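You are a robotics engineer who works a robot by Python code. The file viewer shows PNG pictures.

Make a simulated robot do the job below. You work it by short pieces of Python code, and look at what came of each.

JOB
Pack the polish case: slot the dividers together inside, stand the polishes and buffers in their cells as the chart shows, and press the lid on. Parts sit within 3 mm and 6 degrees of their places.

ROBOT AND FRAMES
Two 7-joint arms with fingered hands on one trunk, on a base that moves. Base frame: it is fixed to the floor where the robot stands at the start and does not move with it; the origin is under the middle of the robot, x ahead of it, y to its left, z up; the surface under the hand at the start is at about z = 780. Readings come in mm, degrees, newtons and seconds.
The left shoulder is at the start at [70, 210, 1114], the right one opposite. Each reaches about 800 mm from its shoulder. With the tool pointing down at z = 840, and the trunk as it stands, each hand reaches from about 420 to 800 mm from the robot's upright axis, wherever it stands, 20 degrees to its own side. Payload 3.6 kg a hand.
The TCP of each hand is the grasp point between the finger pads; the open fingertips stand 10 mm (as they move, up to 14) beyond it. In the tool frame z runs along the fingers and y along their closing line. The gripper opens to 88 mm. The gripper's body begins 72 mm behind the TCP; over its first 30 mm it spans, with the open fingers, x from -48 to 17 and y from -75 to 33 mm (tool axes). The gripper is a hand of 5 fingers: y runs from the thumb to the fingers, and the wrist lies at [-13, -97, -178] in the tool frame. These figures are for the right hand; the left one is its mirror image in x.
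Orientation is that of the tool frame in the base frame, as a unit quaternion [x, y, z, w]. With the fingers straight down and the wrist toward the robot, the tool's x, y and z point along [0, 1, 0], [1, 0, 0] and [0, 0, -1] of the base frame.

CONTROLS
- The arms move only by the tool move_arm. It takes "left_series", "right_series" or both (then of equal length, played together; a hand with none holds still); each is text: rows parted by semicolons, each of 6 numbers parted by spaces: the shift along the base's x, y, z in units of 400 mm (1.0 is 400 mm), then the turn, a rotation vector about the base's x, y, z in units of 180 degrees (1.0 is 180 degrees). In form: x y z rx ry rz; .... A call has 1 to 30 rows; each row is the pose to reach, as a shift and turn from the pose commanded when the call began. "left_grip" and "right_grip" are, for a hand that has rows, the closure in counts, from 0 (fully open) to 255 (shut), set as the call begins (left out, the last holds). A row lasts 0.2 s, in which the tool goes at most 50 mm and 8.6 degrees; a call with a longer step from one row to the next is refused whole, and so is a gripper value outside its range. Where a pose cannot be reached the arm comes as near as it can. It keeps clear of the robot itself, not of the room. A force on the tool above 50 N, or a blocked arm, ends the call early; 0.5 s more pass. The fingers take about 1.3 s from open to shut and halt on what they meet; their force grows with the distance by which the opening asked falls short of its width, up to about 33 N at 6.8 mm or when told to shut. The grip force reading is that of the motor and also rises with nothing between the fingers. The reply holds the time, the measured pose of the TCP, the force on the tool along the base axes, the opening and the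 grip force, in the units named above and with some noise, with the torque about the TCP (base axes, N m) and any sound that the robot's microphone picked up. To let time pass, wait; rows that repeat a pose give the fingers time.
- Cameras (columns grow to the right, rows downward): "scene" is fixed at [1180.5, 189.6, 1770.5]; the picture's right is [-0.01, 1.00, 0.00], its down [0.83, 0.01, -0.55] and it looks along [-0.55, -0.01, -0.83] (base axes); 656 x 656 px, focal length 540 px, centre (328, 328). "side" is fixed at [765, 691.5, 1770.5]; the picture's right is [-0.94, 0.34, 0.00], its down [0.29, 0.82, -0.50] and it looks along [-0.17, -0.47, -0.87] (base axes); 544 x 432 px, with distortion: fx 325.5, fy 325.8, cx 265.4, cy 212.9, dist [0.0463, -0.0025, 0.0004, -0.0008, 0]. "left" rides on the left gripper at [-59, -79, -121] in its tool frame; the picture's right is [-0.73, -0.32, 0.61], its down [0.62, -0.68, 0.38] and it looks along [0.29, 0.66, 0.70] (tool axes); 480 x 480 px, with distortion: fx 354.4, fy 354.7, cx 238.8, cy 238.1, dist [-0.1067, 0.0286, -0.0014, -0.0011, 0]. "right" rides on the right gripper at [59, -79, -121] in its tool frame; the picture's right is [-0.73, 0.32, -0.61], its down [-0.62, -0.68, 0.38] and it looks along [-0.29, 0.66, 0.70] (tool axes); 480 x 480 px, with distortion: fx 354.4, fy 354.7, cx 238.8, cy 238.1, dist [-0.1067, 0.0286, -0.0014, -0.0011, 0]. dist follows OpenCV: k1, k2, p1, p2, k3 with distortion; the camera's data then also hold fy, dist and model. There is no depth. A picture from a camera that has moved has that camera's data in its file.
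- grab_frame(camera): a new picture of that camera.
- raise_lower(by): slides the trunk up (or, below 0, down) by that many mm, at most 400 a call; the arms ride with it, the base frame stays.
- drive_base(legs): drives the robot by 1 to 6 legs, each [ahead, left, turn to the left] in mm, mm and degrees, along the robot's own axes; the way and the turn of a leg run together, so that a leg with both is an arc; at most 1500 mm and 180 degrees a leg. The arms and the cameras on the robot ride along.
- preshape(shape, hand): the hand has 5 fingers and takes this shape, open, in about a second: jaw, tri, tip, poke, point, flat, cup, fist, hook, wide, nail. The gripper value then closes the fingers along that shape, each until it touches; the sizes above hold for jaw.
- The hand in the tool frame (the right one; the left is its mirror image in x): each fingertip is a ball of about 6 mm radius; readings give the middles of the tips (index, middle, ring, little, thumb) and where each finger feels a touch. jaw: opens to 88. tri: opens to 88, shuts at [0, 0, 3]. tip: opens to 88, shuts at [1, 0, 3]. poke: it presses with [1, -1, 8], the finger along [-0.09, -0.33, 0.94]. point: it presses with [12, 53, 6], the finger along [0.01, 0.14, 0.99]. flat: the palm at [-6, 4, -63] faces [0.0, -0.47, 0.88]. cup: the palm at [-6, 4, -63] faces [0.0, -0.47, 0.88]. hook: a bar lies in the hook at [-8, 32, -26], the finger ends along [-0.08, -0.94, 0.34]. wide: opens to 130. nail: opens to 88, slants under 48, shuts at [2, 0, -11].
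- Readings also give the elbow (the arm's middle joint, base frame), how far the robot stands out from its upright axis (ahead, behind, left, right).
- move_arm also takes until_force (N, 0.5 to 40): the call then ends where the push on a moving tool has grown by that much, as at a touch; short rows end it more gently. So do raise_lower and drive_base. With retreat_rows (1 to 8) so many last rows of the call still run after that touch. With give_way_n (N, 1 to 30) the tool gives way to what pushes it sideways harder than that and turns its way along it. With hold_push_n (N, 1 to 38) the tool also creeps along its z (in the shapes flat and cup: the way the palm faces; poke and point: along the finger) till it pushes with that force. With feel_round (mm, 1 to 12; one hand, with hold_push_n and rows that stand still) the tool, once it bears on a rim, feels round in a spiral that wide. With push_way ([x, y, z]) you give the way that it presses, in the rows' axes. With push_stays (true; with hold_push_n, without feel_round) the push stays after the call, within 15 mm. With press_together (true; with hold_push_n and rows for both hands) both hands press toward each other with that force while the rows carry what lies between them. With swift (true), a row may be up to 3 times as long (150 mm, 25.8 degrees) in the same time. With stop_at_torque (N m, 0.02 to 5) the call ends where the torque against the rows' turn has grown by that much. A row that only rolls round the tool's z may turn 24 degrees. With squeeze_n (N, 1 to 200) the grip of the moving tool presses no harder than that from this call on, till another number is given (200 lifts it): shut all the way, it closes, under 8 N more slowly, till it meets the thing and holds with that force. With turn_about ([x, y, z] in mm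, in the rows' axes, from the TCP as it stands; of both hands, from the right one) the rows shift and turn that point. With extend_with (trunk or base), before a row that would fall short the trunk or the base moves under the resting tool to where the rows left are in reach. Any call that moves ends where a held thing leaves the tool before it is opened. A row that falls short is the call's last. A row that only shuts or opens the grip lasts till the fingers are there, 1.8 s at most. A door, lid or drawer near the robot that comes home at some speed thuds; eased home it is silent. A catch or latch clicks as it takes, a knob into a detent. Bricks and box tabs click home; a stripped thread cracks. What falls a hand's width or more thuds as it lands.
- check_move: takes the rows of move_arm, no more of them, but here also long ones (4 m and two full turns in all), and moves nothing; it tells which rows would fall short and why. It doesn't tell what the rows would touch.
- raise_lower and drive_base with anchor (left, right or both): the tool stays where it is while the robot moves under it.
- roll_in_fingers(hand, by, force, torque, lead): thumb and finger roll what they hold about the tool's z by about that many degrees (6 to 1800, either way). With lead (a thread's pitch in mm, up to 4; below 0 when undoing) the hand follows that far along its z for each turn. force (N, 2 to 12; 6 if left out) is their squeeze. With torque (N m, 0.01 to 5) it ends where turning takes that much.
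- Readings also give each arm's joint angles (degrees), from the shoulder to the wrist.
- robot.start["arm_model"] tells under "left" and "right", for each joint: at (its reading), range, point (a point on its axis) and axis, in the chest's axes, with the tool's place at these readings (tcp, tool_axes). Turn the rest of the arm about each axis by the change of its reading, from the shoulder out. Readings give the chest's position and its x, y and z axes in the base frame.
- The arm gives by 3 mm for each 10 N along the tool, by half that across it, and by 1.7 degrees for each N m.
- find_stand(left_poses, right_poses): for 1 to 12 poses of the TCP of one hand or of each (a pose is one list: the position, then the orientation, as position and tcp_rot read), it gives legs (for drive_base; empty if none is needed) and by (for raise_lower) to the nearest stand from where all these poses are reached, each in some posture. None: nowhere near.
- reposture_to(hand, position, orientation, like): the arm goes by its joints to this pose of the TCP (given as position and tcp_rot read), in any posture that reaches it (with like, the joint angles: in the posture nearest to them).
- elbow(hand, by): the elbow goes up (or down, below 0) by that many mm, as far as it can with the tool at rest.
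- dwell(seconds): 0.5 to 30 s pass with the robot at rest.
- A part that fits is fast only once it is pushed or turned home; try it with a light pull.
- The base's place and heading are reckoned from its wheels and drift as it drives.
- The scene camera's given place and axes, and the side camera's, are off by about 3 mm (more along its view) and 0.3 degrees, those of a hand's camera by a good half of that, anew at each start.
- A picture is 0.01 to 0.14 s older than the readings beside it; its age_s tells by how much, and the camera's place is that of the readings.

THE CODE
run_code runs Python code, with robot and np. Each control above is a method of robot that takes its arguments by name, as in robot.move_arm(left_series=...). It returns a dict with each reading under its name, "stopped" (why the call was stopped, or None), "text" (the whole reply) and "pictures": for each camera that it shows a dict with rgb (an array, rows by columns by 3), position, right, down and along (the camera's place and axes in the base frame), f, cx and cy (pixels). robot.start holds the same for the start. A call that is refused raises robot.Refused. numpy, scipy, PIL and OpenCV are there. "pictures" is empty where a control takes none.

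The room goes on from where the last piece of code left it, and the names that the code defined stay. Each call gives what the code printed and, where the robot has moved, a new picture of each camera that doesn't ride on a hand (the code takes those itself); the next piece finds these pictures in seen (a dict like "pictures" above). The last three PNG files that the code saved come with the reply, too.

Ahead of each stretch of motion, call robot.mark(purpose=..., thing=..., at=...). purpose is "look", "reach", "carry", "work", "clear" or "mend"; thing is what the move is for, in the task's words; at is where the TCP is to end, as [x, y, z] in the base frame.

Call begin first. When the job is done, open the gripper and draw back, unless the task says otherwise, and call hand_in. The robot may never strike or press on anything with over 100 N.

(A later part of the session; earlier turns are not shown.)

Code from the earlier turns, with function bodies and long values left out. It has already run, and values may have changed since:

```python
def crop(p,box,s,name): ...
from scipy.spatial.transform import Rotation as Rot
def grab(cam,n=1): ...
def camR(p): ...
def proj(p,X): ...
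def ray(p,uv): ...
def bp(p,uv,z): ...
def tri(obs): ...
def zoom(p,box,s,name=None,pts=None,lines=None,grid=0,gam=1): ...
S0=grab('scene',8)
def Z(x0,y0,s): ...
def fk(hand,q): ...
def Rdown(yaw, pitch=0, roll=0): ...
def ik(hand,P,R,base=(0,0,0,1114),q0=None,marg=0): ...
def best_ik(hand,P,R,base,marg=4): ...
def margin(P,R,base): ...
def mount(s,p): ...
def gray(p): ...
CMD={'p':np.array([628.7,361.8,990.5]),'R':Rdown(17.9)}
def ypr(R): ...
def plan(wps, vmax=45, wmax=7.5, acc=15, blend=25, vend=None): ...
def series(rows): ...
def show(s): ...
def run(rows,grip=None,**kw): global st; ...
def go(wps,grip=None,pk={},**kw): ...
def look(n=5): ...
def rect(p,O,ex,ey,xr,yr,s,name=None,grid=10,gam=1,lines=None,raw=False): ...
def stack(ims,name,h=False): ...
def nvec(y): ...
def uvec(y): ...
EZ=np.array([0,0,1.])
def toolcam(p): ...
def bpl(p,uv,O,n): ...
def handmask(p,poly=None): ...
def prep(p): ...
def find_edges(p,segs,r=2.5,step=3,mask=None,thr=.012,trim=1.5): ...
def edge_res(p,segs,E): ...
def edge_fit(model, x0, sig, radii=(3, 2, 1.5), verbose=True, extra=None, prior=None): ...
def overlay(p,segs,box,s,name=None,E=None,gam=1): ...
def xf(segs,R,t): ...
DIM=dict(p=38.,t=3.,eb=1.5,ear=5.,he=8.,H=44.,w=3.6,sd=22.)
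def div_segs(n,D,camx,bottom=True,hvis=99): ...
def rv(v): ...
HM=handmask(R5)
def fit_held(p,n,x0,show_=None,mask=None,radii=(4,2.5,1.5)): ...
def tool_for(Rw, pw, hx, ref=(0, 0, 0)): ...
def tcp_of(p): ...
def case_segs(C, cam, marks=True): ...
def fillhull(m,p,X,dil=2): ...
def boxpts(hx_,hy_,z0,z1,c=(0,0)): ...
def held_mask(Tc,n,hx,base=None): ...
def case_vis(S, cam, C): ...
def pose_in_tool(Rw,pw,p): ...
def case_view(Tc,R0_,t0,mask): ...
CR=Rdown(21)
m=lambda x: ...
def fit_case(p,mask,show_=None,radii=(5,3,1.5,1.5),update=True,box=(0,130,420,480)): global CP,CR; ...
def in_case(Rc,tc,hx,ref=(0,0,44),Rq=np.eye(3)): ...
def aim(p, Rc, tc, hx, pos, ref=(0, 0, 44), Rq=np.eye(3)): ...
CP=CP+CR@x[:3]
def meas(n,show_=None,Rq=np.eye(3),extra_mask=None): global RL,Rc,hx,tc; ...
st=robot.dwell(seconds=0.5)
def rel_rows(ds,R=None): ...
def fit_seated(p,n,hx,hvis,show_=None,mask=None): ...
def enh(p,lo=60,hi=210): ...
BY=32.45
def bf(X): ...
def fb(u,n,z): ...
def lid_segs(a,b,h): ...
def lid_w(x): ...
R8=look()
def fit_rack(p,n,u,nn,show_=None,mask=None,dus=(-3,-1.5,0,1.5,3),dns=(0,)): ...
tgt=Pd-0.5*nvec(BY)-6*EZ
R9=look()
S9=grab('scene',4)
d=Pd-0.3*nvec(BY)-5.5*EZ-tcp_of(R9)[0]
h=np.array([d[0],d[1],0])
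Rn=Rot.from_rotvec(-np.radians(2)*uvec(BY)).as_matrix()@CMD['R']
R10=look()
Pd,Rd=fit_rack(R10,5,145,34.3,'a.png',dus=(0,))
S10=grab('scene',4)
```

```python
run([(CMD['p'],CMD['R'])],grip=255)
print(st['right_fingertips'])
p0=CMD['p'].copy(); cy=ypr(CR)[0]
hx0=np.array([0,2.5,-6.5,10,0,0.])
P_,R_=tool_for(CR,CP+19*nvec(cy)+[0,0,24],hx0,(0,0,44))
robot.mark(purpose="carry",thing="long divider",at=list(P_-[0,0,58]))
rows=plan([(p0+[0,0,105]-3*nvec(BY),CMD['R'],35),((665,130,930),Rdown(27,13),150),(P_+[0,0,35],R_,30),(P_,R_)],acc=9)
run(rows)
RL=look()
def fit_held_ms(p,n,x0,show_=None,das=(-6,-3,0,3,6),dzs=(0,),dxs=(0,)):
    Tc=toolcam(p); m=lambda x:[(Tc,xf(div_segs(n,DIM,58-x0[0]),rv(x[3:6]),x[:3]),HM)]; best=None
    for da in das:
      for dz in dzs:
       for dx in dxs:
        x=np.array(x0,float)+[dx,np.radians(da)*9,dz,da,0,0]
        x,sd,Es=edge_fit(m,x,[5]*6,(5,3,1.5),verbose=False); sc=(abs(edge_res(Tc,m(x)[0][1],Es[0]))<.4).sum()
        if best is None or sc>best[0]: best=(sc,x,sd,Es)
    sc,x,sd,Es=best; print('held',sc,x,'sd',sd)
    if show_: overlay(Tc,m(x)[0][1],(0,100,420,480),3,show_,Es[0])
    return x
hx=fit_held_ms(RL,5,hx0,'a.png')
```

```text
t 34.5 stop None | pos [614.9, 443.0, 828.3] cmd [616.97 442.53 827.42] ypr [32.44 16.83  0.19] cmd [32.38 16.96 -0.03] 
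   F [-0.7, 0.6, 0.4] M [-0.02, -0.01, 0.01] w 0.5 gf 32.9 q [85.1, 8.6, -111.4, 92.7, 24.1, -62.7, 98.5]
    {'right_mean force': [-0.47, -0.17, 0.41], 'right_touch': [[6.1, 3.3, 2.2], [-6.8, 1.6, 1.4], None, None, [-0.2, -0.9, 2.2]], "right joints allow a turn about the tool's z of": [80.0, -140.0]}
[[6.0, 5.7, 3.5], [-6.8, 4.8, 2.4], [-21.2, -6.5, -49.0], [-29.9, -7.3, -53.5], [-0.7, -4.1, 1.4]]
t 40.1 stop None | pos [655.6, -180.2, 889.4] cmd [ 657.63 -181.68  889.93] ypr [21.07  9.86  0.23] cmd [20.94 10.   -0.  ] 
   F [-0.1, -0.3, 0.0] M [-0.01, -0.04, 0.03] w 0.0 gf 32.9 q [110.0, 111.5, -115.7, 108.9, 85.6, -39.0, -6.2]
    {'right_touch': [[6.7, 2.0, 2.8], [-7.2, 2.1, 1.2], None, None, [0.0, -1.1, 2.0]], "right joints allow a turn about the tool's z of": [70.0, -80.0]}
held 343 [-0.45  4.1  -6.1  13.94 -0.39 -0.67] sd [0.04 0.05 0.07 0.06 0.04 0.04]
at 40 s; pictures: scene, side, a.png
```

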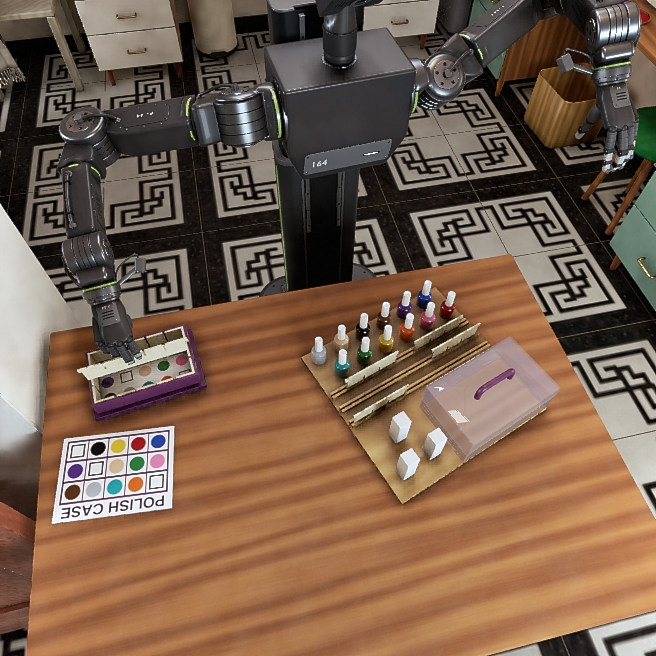

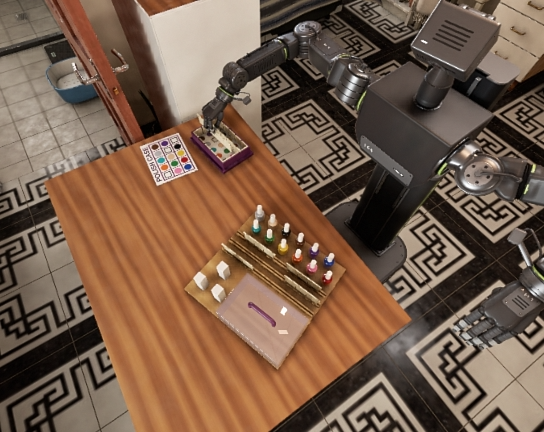

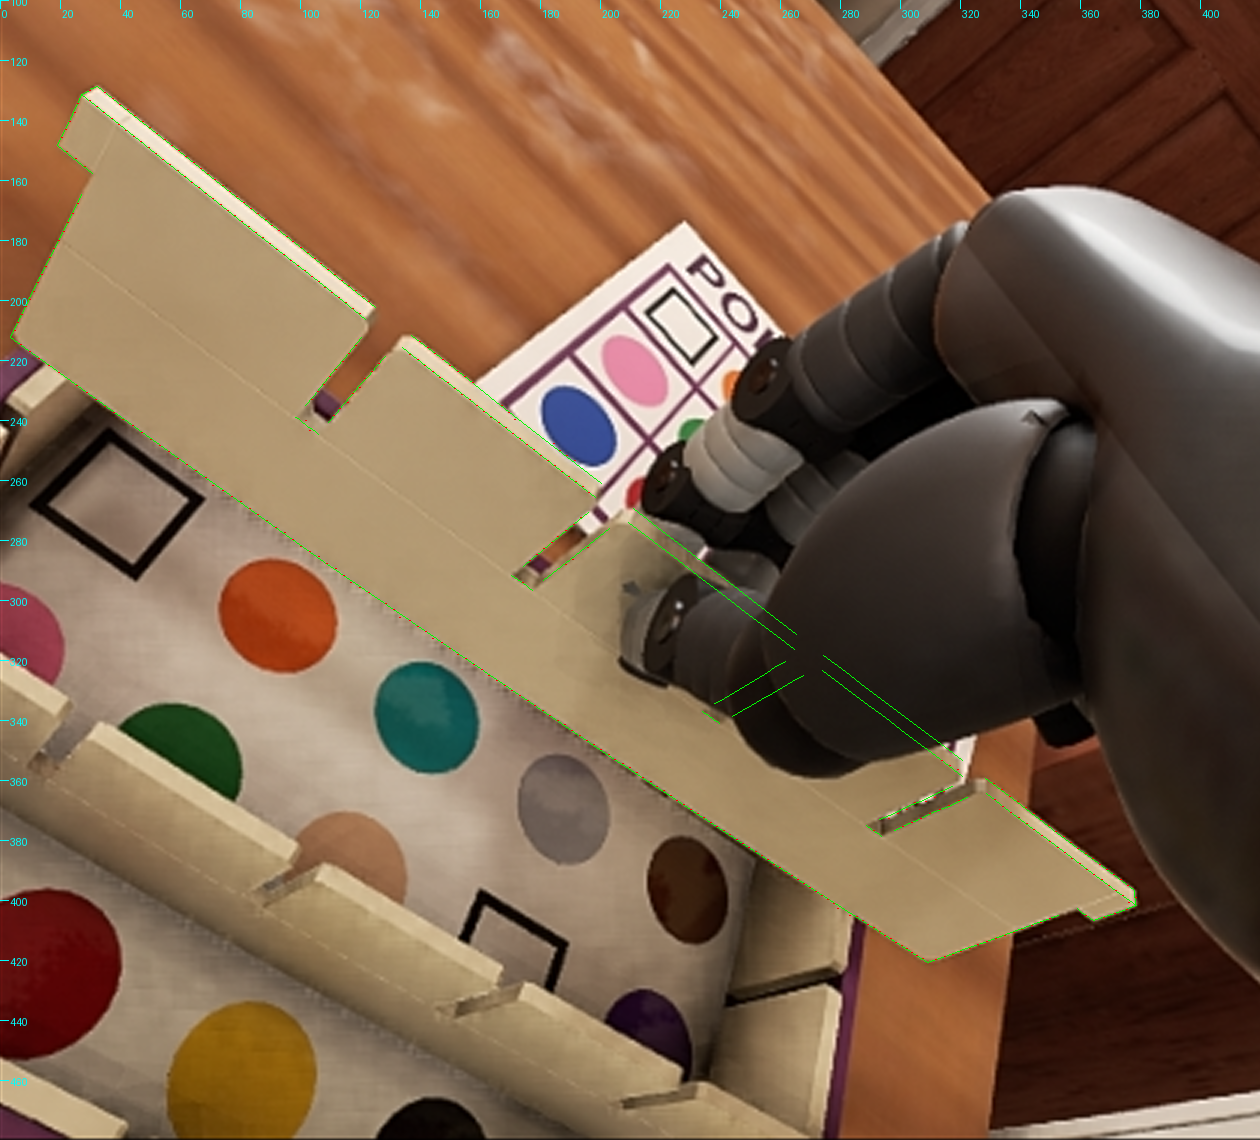

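```python
RZ=lambda a: rv([0,0,a])
PLACED=[(5,np.eye(3),np.array([0,-19,-10.2]))]
def placed_mask(p,mk):
    Tc=toolcam(p); Ra,ta=pose_in_tool(CR,CP,p)
    for n,R,t in PLACED:
        for B in (boxpts(n*19+1.7,1.5,0,44),boxpts(n*19+6.8,1.5,0,9)):
            X=(B@R.T+t)@Ra.T+ta
            # draw in short pieces so that lens distortion is followed
            lo,hi=X[:4],X[4:]
            for a,b in zip(np.linspace(0,1,7)[:-1],np.linspace(0,1,7)[1:]): fillhull(mk,Tc,np.r_[lo+(hi-lo)*a,lo+(hi-lo)*b],dil=3)
    return mk
Rc,tc=fit_case(RL,placed_mask(RL,held_mask(toolcam(RL),5,hx))); in_case(Rc,tc,hx)
tg=aim(RL,Rc,tc,hx,(0,19,-4))
go([tg],pk=dict(vmax=12,acc=5))
meas(5,'a.png',extra_mask=placed_mask)
```

```text
n [370] med|r| [0.08]
case d [ 1.11 -0.26 -0.15 -0.03  0.14 -0.07] sd [0.05 0.03 0.08 0.06 0.06 0.03] world [ 640.5  -187.06  828.92] [21.01  0.03  0.14]
part in case [  1.24  17.32 -24.49] rot [ 4.11 -0.36 -0.88]
t 41.3 stop None | pos [655.5, -182.6, 869.3] cmd [ 657.24 -183.35  869.35] ypr [19.97 14.02  0.42] cmd [19.97 14.11  0.41] 
   F [0.1, -0.4, 0.9] M [0.01, -0.01, -0.02] w 0.0 gf 32.4 q [109.6, 113.1, -120.4, 108.7, 84.9, -30.2, -7.3]
    {'right_touch': [[7.1, 1.1, 1.8], [-7.7, 2.3, 1.6], None, None, [0.1, -1.3, 2.6]], "right joints allow a turn about the tool's z of": [0.0, -100.0]}
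n [366] med|r| [0.11]
held [-0.57  3.98 -6.07 13.69 -0.42 -0.42] sd [0.04 0.05 0.07 0.06 0.05 0.04]
n [314] med|r| [0.08]
case d [-0.18 -0.33 -0.28  0.05  0.15  0.01] sd [0.04 0.03 0.07 0.05 0.05 0.02] world [ 640.26 -187.34  829.19] [21.   -0.05  0.15]
part in case [-1.03 19.   -4.03] rot [-0.24 -0.18  0.45]
tcp [-1.48  1.56  1.02]
at 41 s; pictures: scene, side, a.png
```

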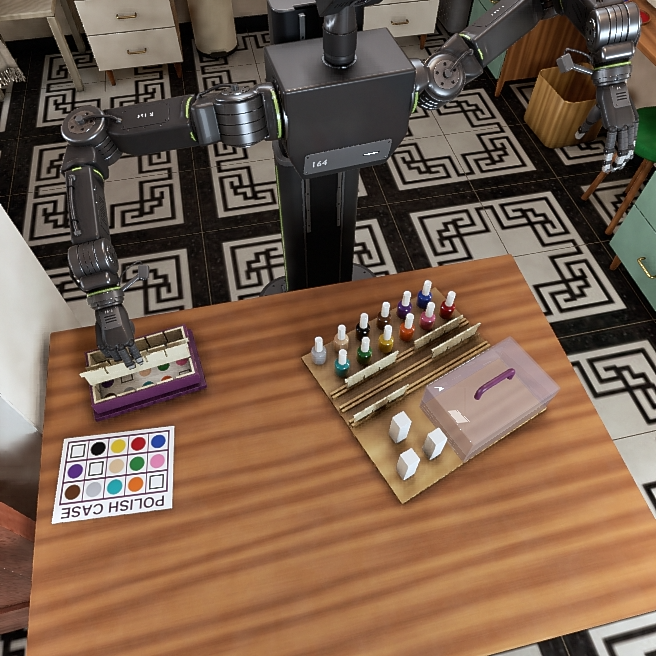

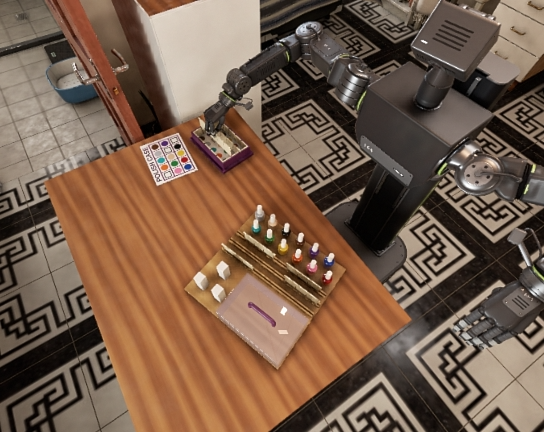

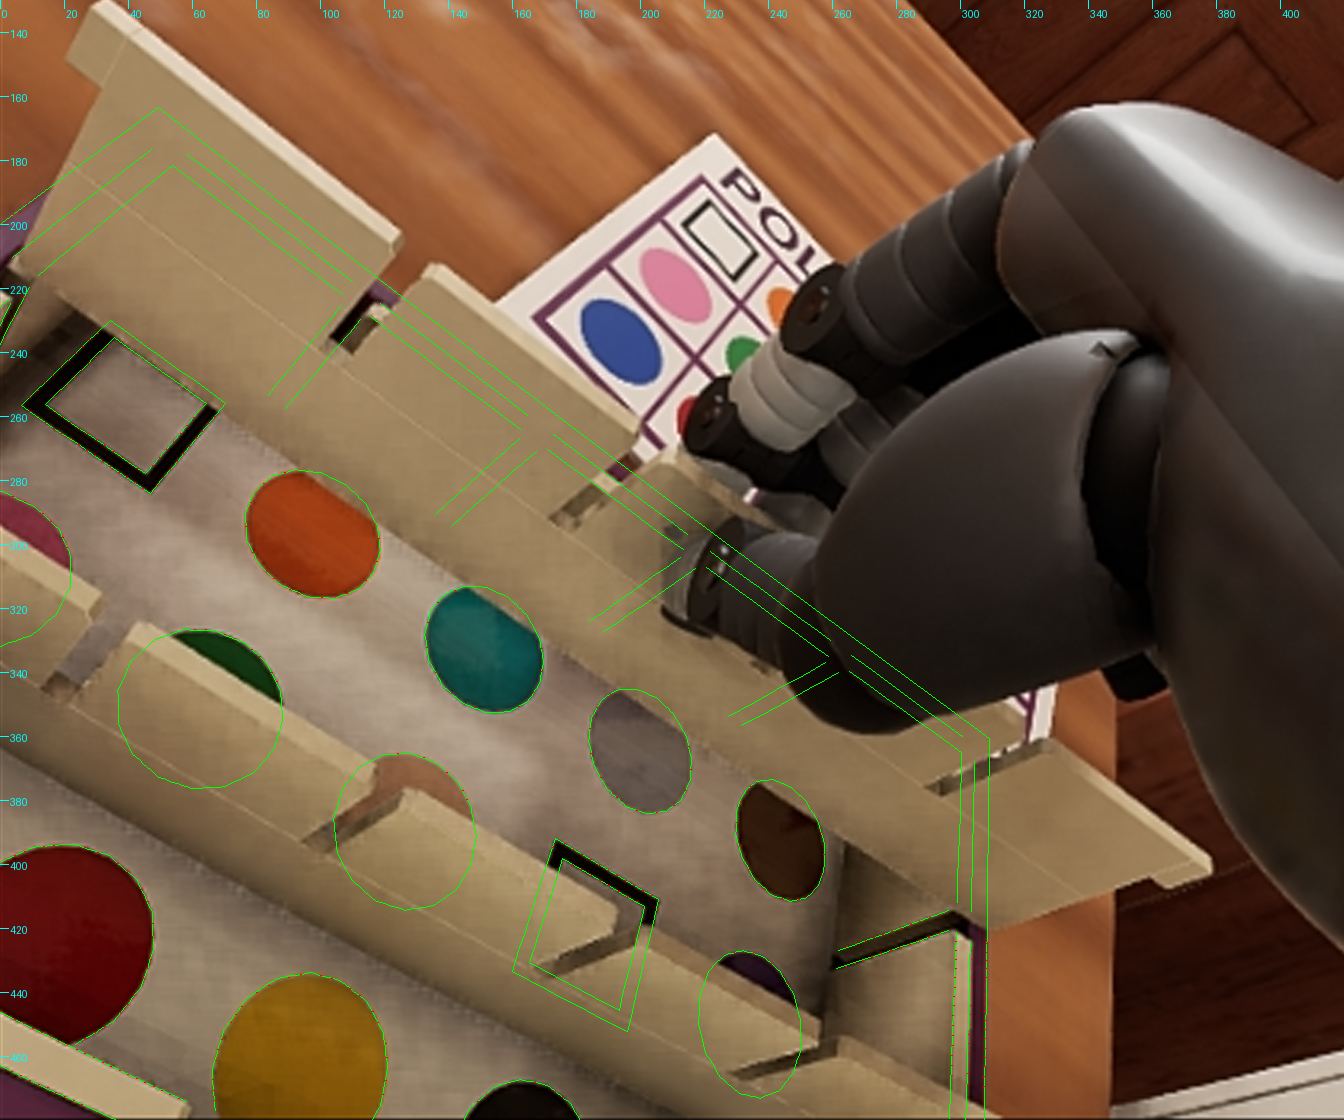

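```python
run([aim(RL,Rc,tc,hx,(0,19,z)) for z in (-2.5,-1.2,-1.0)])
meas(5,extra_mask=placed_mask)
```

```text
t 41.9 stop None | pos [655.7, -181.5, 866.9] cmd [ 657.05 -182.46  866.33] ypr [20.46 13.85  0.39] cmd [20.38 13.87  0.59] 
   F [-0.7, -0.3, -0.7] M [0.0, 0.05, -0.03] w 0.0 gf 32.7 q [109.5, 112.7, -120.9, 108.3, 85.8, -29.6, -8.3]
    {'right_touch': [[7.0, 2.3, 2.3], [-7.9, 2.3, 2.2], None, None, [0.7, -0.4, 2.2]], "right joints allow a turn about the tool's z of": [0.0, -90.0]}
n [365] med|r| [0.11]
held [-0.57  4.   -6.04 13.68 -0.43 -0.42] sd [0.04 0.05 0.07 0.06 0.05 0.04]
n [301] med|r| [0.08]
case d [-0.11 -1.33 -1.4   0.06  0.07 -0.  ] sd [0.04 0.03 0.07 0.05 0.05 0.03] world [ 639.06 -187.92  830.6 ] [21.   -0.06  0.07]
part in case [-0.35 19.96 -1.29] rot [-0.23 -0.12 -0.04]
tcp [-1.86  1.07  2.71]
at 42 s; pictures: scene, side
```

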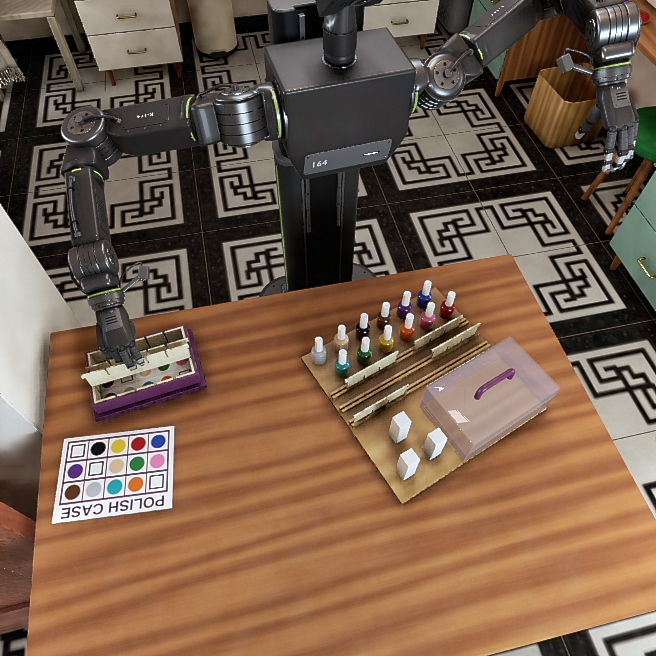

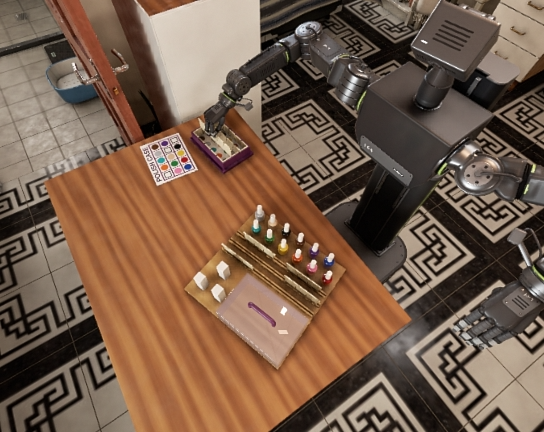

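```python
robot.mark(purpose="work",thing="long divider",at=list(CMD['p']-[0,0,35]))
run([aim(RL,Rc,tc,hx,(-0.1,18.6,z)) for z in (-.9,0.2,2,5,10)],until_force=4)
RL=look(); hx=fit_seated(RL,5,hx,30,'a.png'); Rc,tc=fit_case(RL,placed_mask(RL,held_mask(toolcam(RL),5,hx))); in_case(Rc,tc,hx)
```

```text
t 43.5 stop None | pos [655.1, -180.5, 856.6] cmd [ 655.84 -182.72  855.06] ypr [20.24 13.68  0.86] cmd [20.31 13.63  0.71] 
   F [0.4, -1.7, 0.5] M [0.01, 0.0, 0.01] w 0.0 gf 33.4 q [111.9, 112.7, -124.7, 107.4, 85.5, -28.7, -9.0]
    {'right_touch': [[6.7, 2.2, 2.0], [-6.8, 2.5, 1.5], None, None, [-2.0, -0.8, 1.9]], "right joints allow a turn about the tool's z of": [0.0, 0.0]}
n [244] med|r| [0.08]
held [-0.6   3.84 -6.19 13.27 -0.8  -0.4 ]
n [298] med|r| [0.08]
case d [ 0.94  1.2   1.84 -0.03  0.15  0.01] sd [0.04 0.03 0.06 0.05 0.04 0.03] world [ 639.84 -186.61  828.76] [20.99  0.03  0.15]
part in case [ 0.69 19.48  9.39] rot [-0.39 -0.09  0.03]
at 43 s; pictures: scene, side, a.png
```

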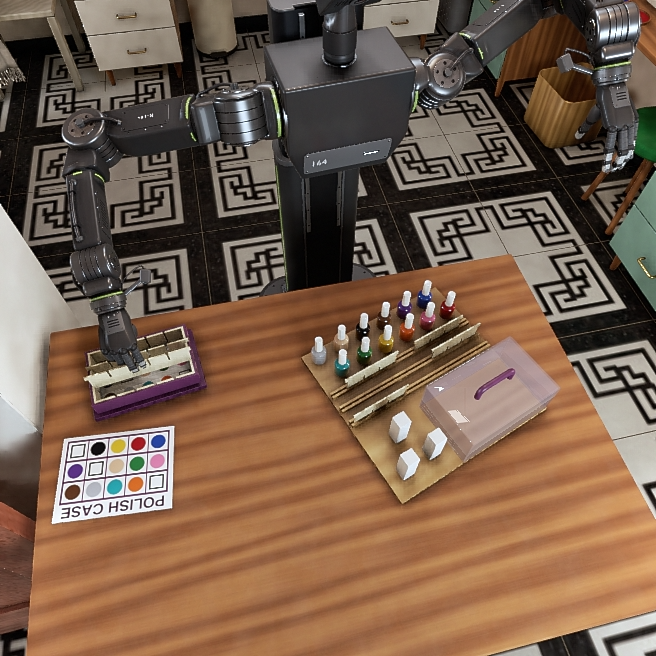

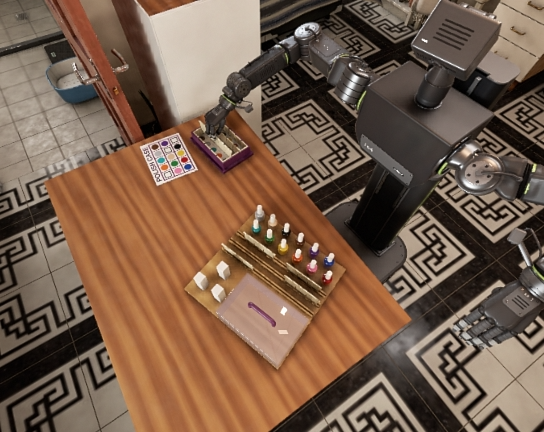

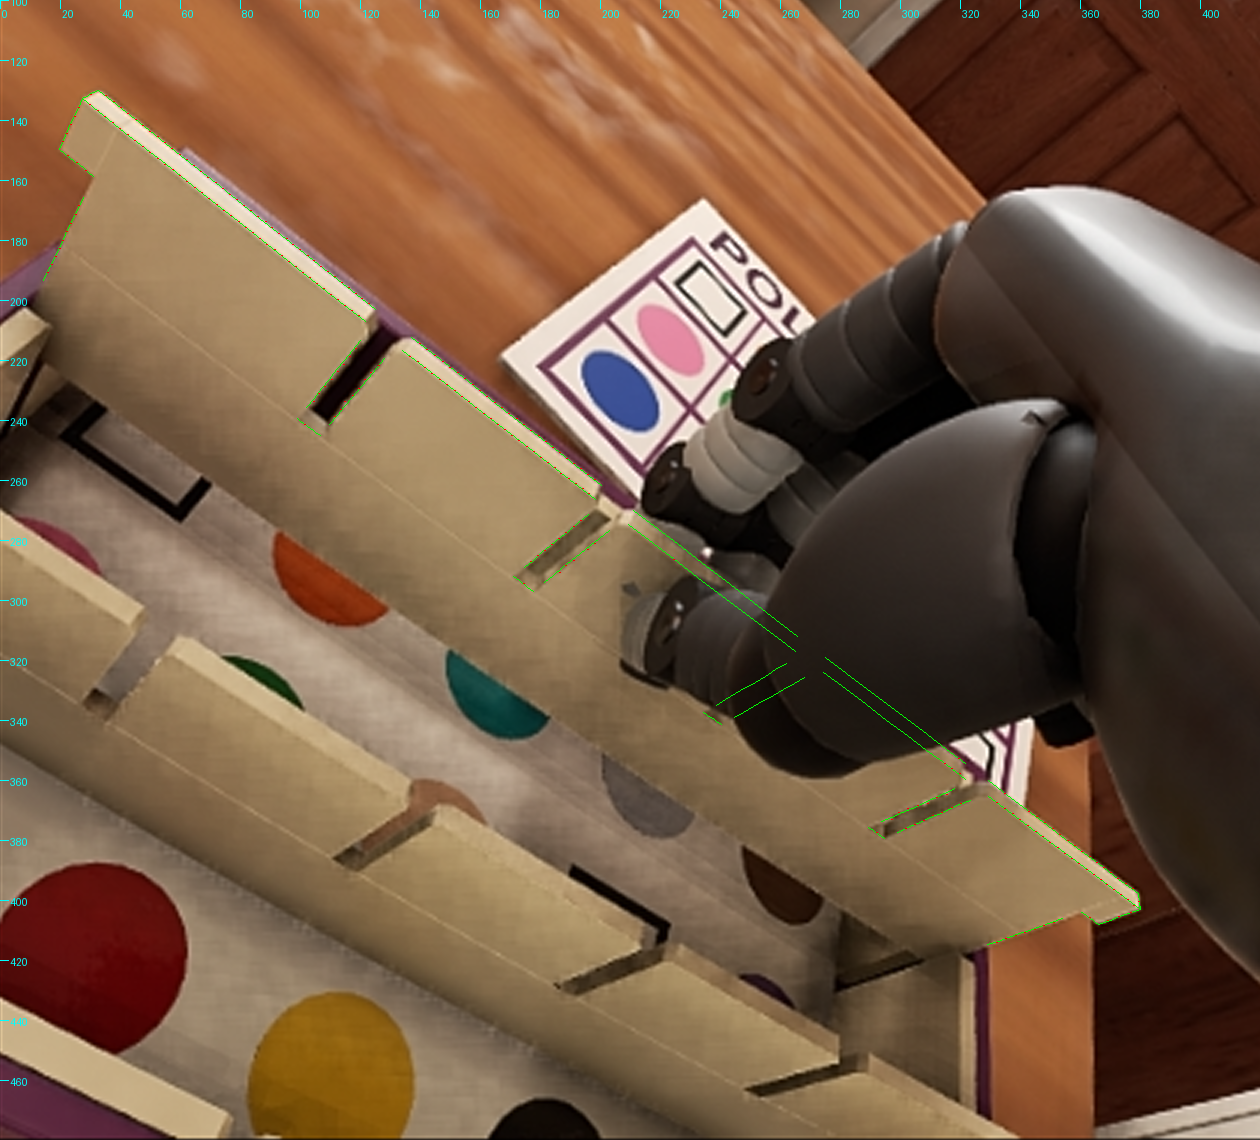

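```python
d0=-0.4*nvec(cy)-1.4*uvec(cy)
run(rel_rows([d0*min(1,(i+1)/2)-EZ*z for i,z in enumerate((3,7,12,17,21,23.5,25,26.5,28))]),until_force=5)
RL=look(); hx=fit_seated(RL,5,hx,12,'a.png'); Rc,tc=fit_case(RL,placed_mask(RL,held_mask(toolcam(RL),5,hx))); in_case(Rc,tc,hx)
```

```text
t 45.9 stop stopped in row 9 (right hand): the force on the tool changed by as much as was asked; the commanded pose now lies on the row's line, as far along as the tool got | pos [654.8, -183.3, 832.5] cmd [ 654.8 -183.3  832.5] ypr [20.24 13.68  0.86] cmd [20.24 13.68  0.86] 
   F [1.8, 0.7, 2.1] M [-0.01, 0.0, -0.04] w 0.0 gf 32.7 q [111.1, 111.2, -129.0, 105.3, 86.7, -23.3, -10.7]
    {'right_touch': [[7.5, 2.1, 1.8], [-7.5, 1.8, 2.3], None, None, [-0.3, -0.8, 2.1]], "right joints allow a turn about the tool's z of": [0.0, 0.0], 'stopped in row 9 (right hand)': "the force on the tool changed by as much as was asked; the commanded pose now lies on the row's line, as far along as the tool got"}
n [232] med|r| [0.06]
held [-0.62  3.47 -6.46 11.59 -0.76 -0.37]
n [493] med|r| [0.16]
case d [-1.09 -0.79 -1.4  -0.    0.09  0.05] sd [0.03 0.03 0.04 0.04 0.03 0.03] world [ 639.5  -187.92  830.16] [20.94  0.    0.09]
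part in case [-0.51 19.64 33.65] rot [-2.13 -0.06  0.05]
at 46 s; pictures: scene, side, a.png
```

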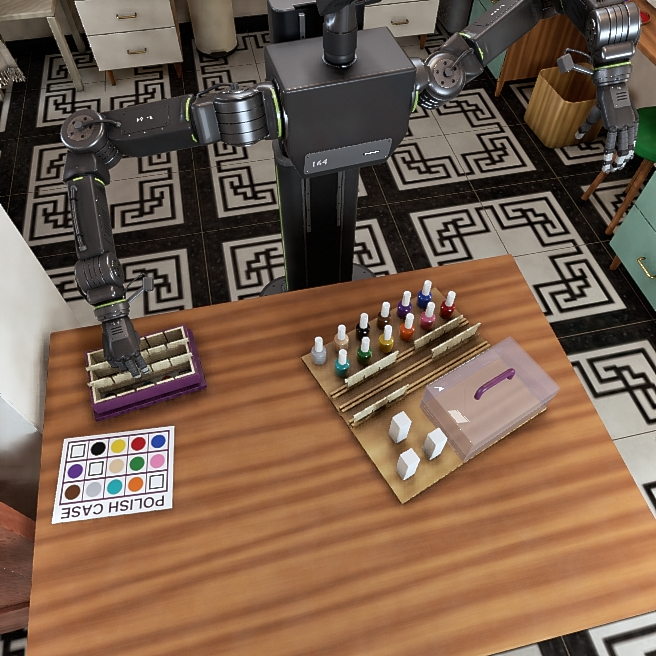

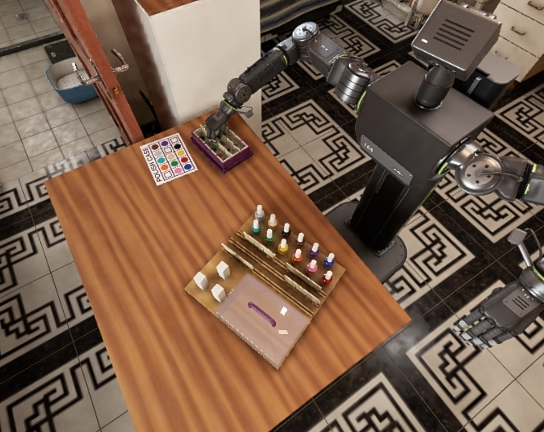

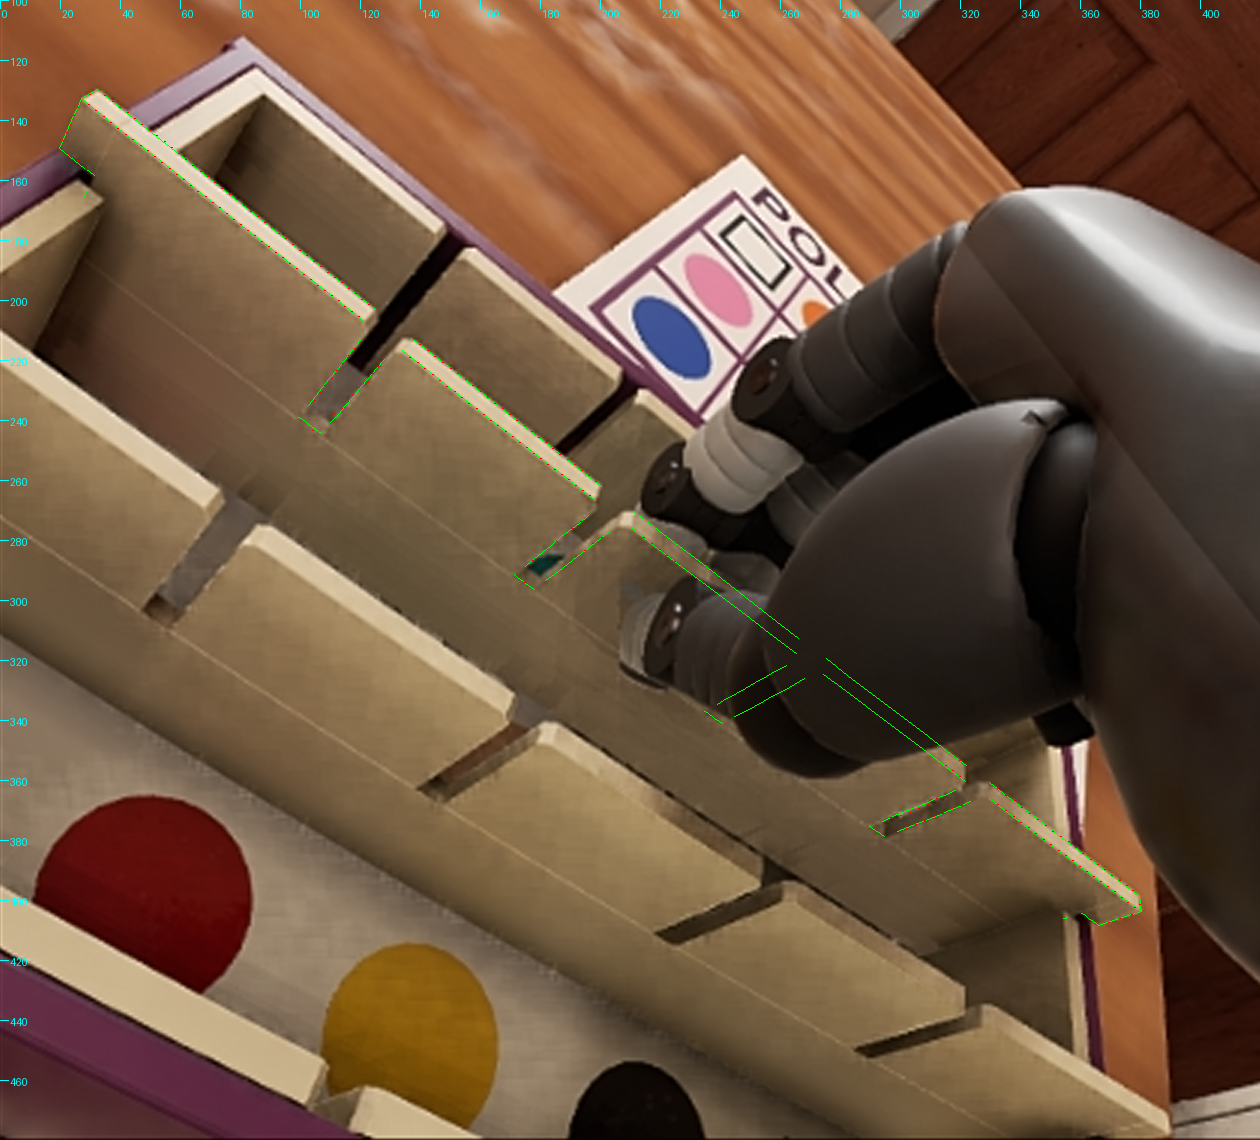

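```python
run(rel_rows([0.7*uvec(cy)+0.7*nvec(cy)+0.3*EZ]*2))
RL=look(); hx=fit_seated(RL,5,hx,12); Rc,tc=fit_case(RL,placed_mask(RL,held_mask(toolcam(RL),5,hx))); in_case(Rc,tc,hx)
PLACED.append((5,np.eye(3),np.array([0,19,-10.2])))
robot.mark(purpose="clear",thing="long divider",at=list(CMD['p']+[0,0,30]))
run([(CMD['p'],CMD['R'])],grip=230)
g=fb(-37,36.5,0)
robot.mark(purpose="reach",thing="short divider",at=[g[0],g[1],826])
p0=CMD['p'].copy()
rows=plan([(p0+[0,0,70],CMD['R'],45),(g+[0,0,905]-70*uvec(BY),Rdown(BY-2,10),70),(g+[0,0,868],Rdown(BY,10))],acc=12)
run(rows)
RL=look()
Pd,Rd=fit_rack(RL,3,-37,36.5,'a.png',dns=(-1.5,1.5))
print(bf(Pd),bf(tcp_of(RL)[0]),st['right_fingertips'])
```

```text
t 46.3 stop None | pos [654.9, -183.3, 832.6] cmd [ 655.2 -182.4  832.8] ypr [20.24 13.68  0.86] cmd [20.24 13.68  0.86] 
   F [0.7, 0.5, 0.8] M [0.01, 0.0, 0.01] w 0.0 gf 33.0 q [111.1, 111.1, -129.0, 105.2, 86.8, -23.4, -10.7]
    {'right_touch': [[7.0, 1.6, 2.0], [-8.2, 1.9, 1.7], None, None, [-1.2, -1.0, 1.7]], "right joints allow a turn about the tool's z of": [0.0, 0.0]}
n [231] med|r| [0.06]
held [-0.6   3.4  -6.37 11.8  -0.8  -0.35]
n [493] med|r| [0.16]
case d [ 0.07 -0.01  0.06 -0.01  0.09  0.01] sd [0.03 0.03 0.04 0.04 0.03 0.03] world [ 639.46 -187.85  830.1 ] [20.94  0.01  0.09]
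part in case [-0.54 19.53 33.72] rot [-1.87 -0.07  0.08]
t 47.8 stop None | pos [655.8, -182.5, 830.8] cmd [ 655.2 -182.4  832.8] ypr [20.41 13.68  0.84] cmd [20.24 13.68  0.86] 
   F [-0.5, 0.2, -0.5] M [0.01, 0.01, 0.01] w 8.6 gf 0.1 q [111.2, 111.0, -129.2, 105.1, 86.8, -23.3, -10.7]
    {'right_mean force': [0.0, -0.05, 0.69], "right joints allow a turn about the tool's z of": [0.0, 0.0]}
t 52.5 stop None | pos [716.4, 294.5, 866.5] cmd [716.55 291.96 868.  ] ypr [32.49 10.17  0.08] cmd [32.45 10.   -0.  ] 
   F [-0.1, -0.7, 0.6] M [0.01, -0.01, -0.03] w 8.7 gf 0.1 q [93.6, 34.2, -111.9, 97.7, 40.9, -46.2, 76.3]
    {"right joints allow a turn about the tool's z of": [110.0, -30.0]}
rack 180 [ 1.96  1.76 -0.47  3.73  0.13 -0.39] sd [0.09 0.23 0.32 0.43 0.22 0.17] tcp-cmd [ 0.35  3.35 -1.56]
[-35.04  38.26 833.47] [-34.37  38.59 866.44] [[7.8, 10.3, 2.4], [-6.9, 9.7, 3.0], [-21.0, -5.3, -47.1], [-29.7, -6.9, -51.9], [0.4, -10.8, 3.0]]
at 53 s; pictures: scene, side, a.png
```

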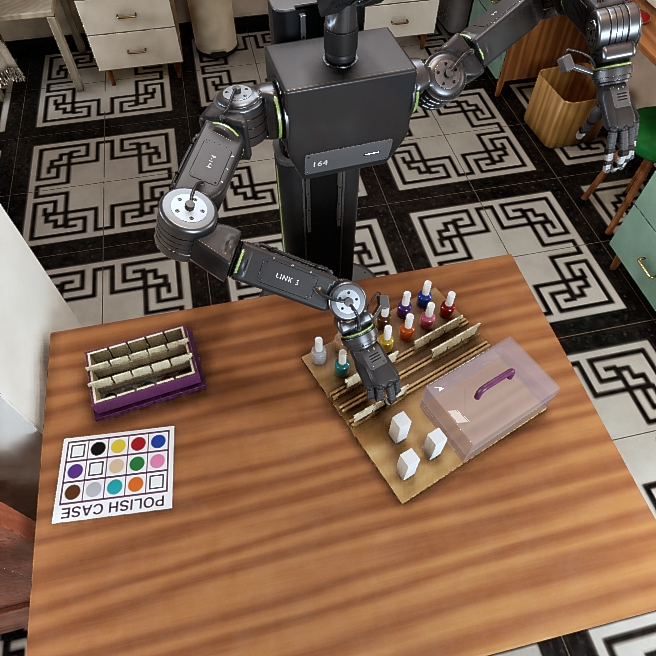

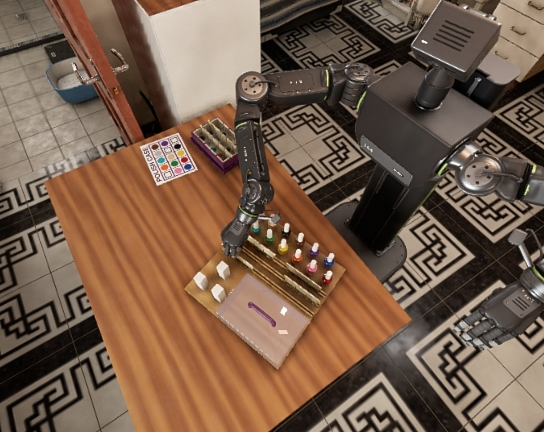

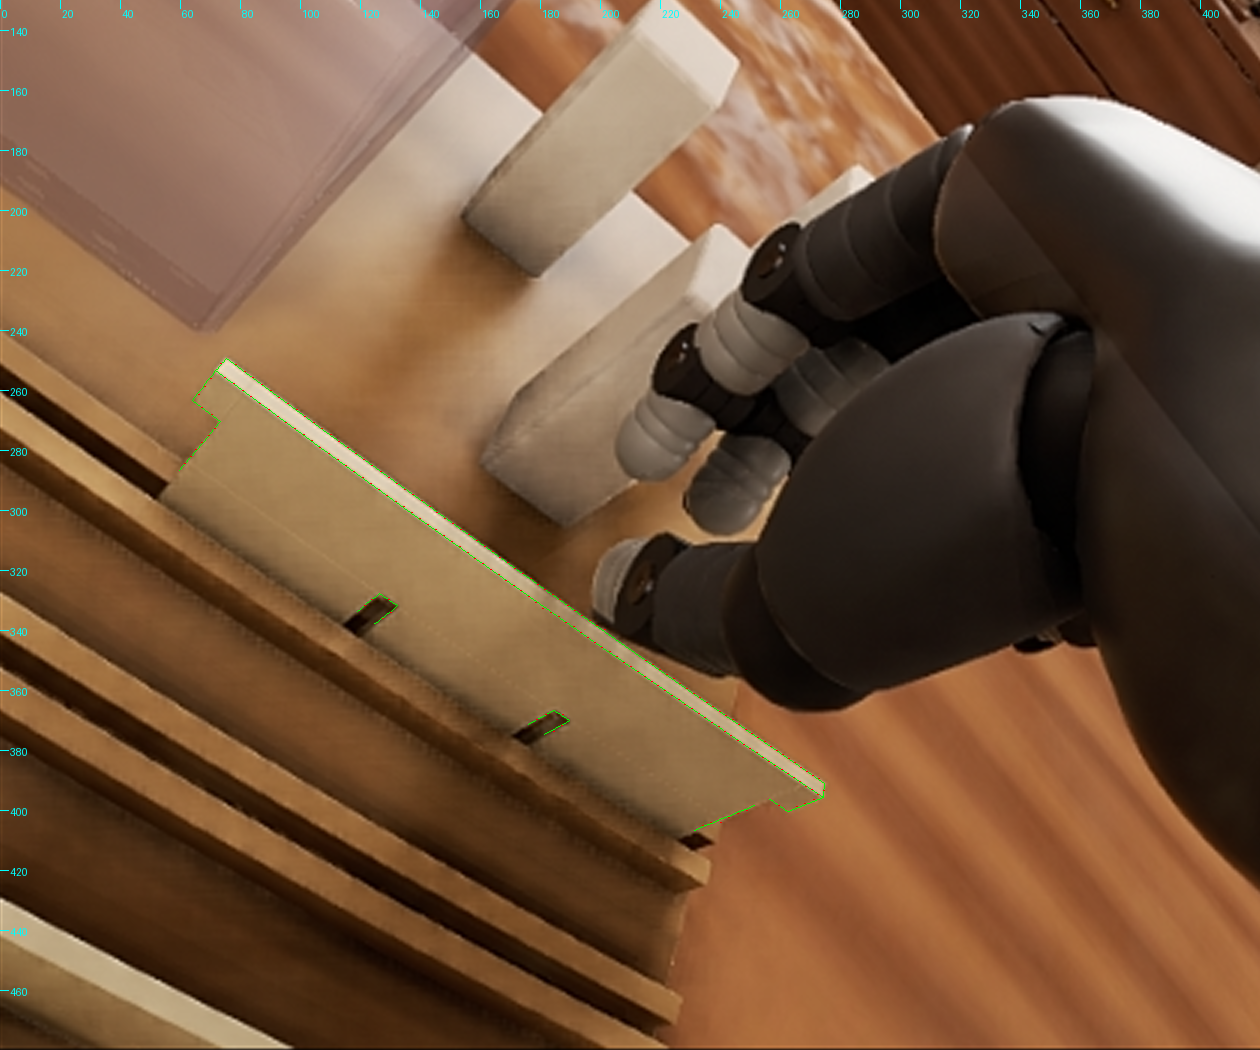

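```python
def descend_grip(Pd,Rd,du=0,depth=7.5,dn=-0.5,grip=222):
    tgt=Pd+Rd@np.array([du,0,depth])+dn*nvec(BY); d=tgt-tcp_of(RL)[0]; h=np.array([d[0],d[1],0]); H=-d[2]
    fr=(.15,.42,.68,.88,1) if H<50 else (.1,.28,.5,.7,.88,1)
    run(rel_rows([h*min(1,f*3)-EZ*H*f for f in fr]),grip=grip)
descend_grip(Pd,Rd)
RG=look(2)
run([(CMD['p'],CMD['R'])],grip=255); print(st['right_fingertips'])
RQ=RZ(90)
print(ypr(CR@RQ))
hx0=np.array([0,3.2,-7.5,10,0,0.])
def carry_short(ux,hx0,lift=100):
    p0=CMD['p'].copy()
    P_,R_=tool_for(CR@RQ,CP+CR@np.array([ux,0,-26]),hx0,(0,0,44))
    mid=(p0+P_)/2+[15,0,0]; mid[2]=935
    return plan([(p0+[0,0,lift],CMD['R'],40),(mid,Rdown(-15,10),150),(P_+[0,0,30],R_,30),(P_,R_)],acc=10,wmax=8.2),P_
rows,P_=carry_short(57,hx0)
print(len(rows),robot.check_move(right_series=series(rows))['text'])
zoom(RG,(0,100,420,480),2.5,'a.png')
```

```text
t 54.0 stop None | pos [716.5, 290.1, 825.3] cmd [715.79 290.7  827.54] ypr [32.49 10.17  0.08] cmd [32.45 10.   -0.  ] 
   F [-0.4, -0.4, 0.0] M [0.01, -0.03, -0.03] w 11.4 gf 0.1 q [89.1, 33.4, -113.2, 95.5, 35.0, -44.0, 79.8]
    {"right joints allow a turn about the tool's z of": [110.0, -30.0]}
t 55.7 stop None | pos [714.6, 291.0, 826.3] cmd [715.79 290.7  827.54] ypr [32.5   9.97 -0.03] cmd [32.45 10.   -0.  ] 
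   F [-1.8, -0.4, -0.6] M [-0.03, 0.06, -0.01] w 0.3 gf 33.2 q [89.1, 33.5, -113.2, 95.5, 35.0, -44.0, 79.8]
    {'right_mean force': [-0.64, -0.27, 0.37], 'right_touch': [[8.2, 1.8, 2.0], [-6.9, 2.4, 2.0], None, None, [-0.4, -0.9, 3.6]], "right joints allow a turn about the tool's z of": [110.0, -30.0]}
[[8.1, 5.2, 2.6], [-7.2, 5.3, 2.5], [-21.4, -6.5, -52.0], [-29.8, -7.1, -57.3], [-0.5, -4.4, 1.4]]
[-69.06  -0.     0.  ]
19 right hand would fall short: row 12, 13, 14, 15, 16, 17, 18, 19 (row 12: joint 3, 6 at its end (1 is at the shoulder); short by 16.0 mm and 4.0 degrees; another posture of the arm reaches the last pose; with extend_with the robot looks for a place from which the rows are in reach)
right fingertips at the last pose, as now bent (base frame): [[628.0, -135.0, 889.0], [614.0, -140.0, 889.0], [594.0, -126.0, 941.0], [584.0, -128.0, 946.0], [617.0, -129.0, 888.0]]
at 56 s; pictures: scene, side, a.png
```

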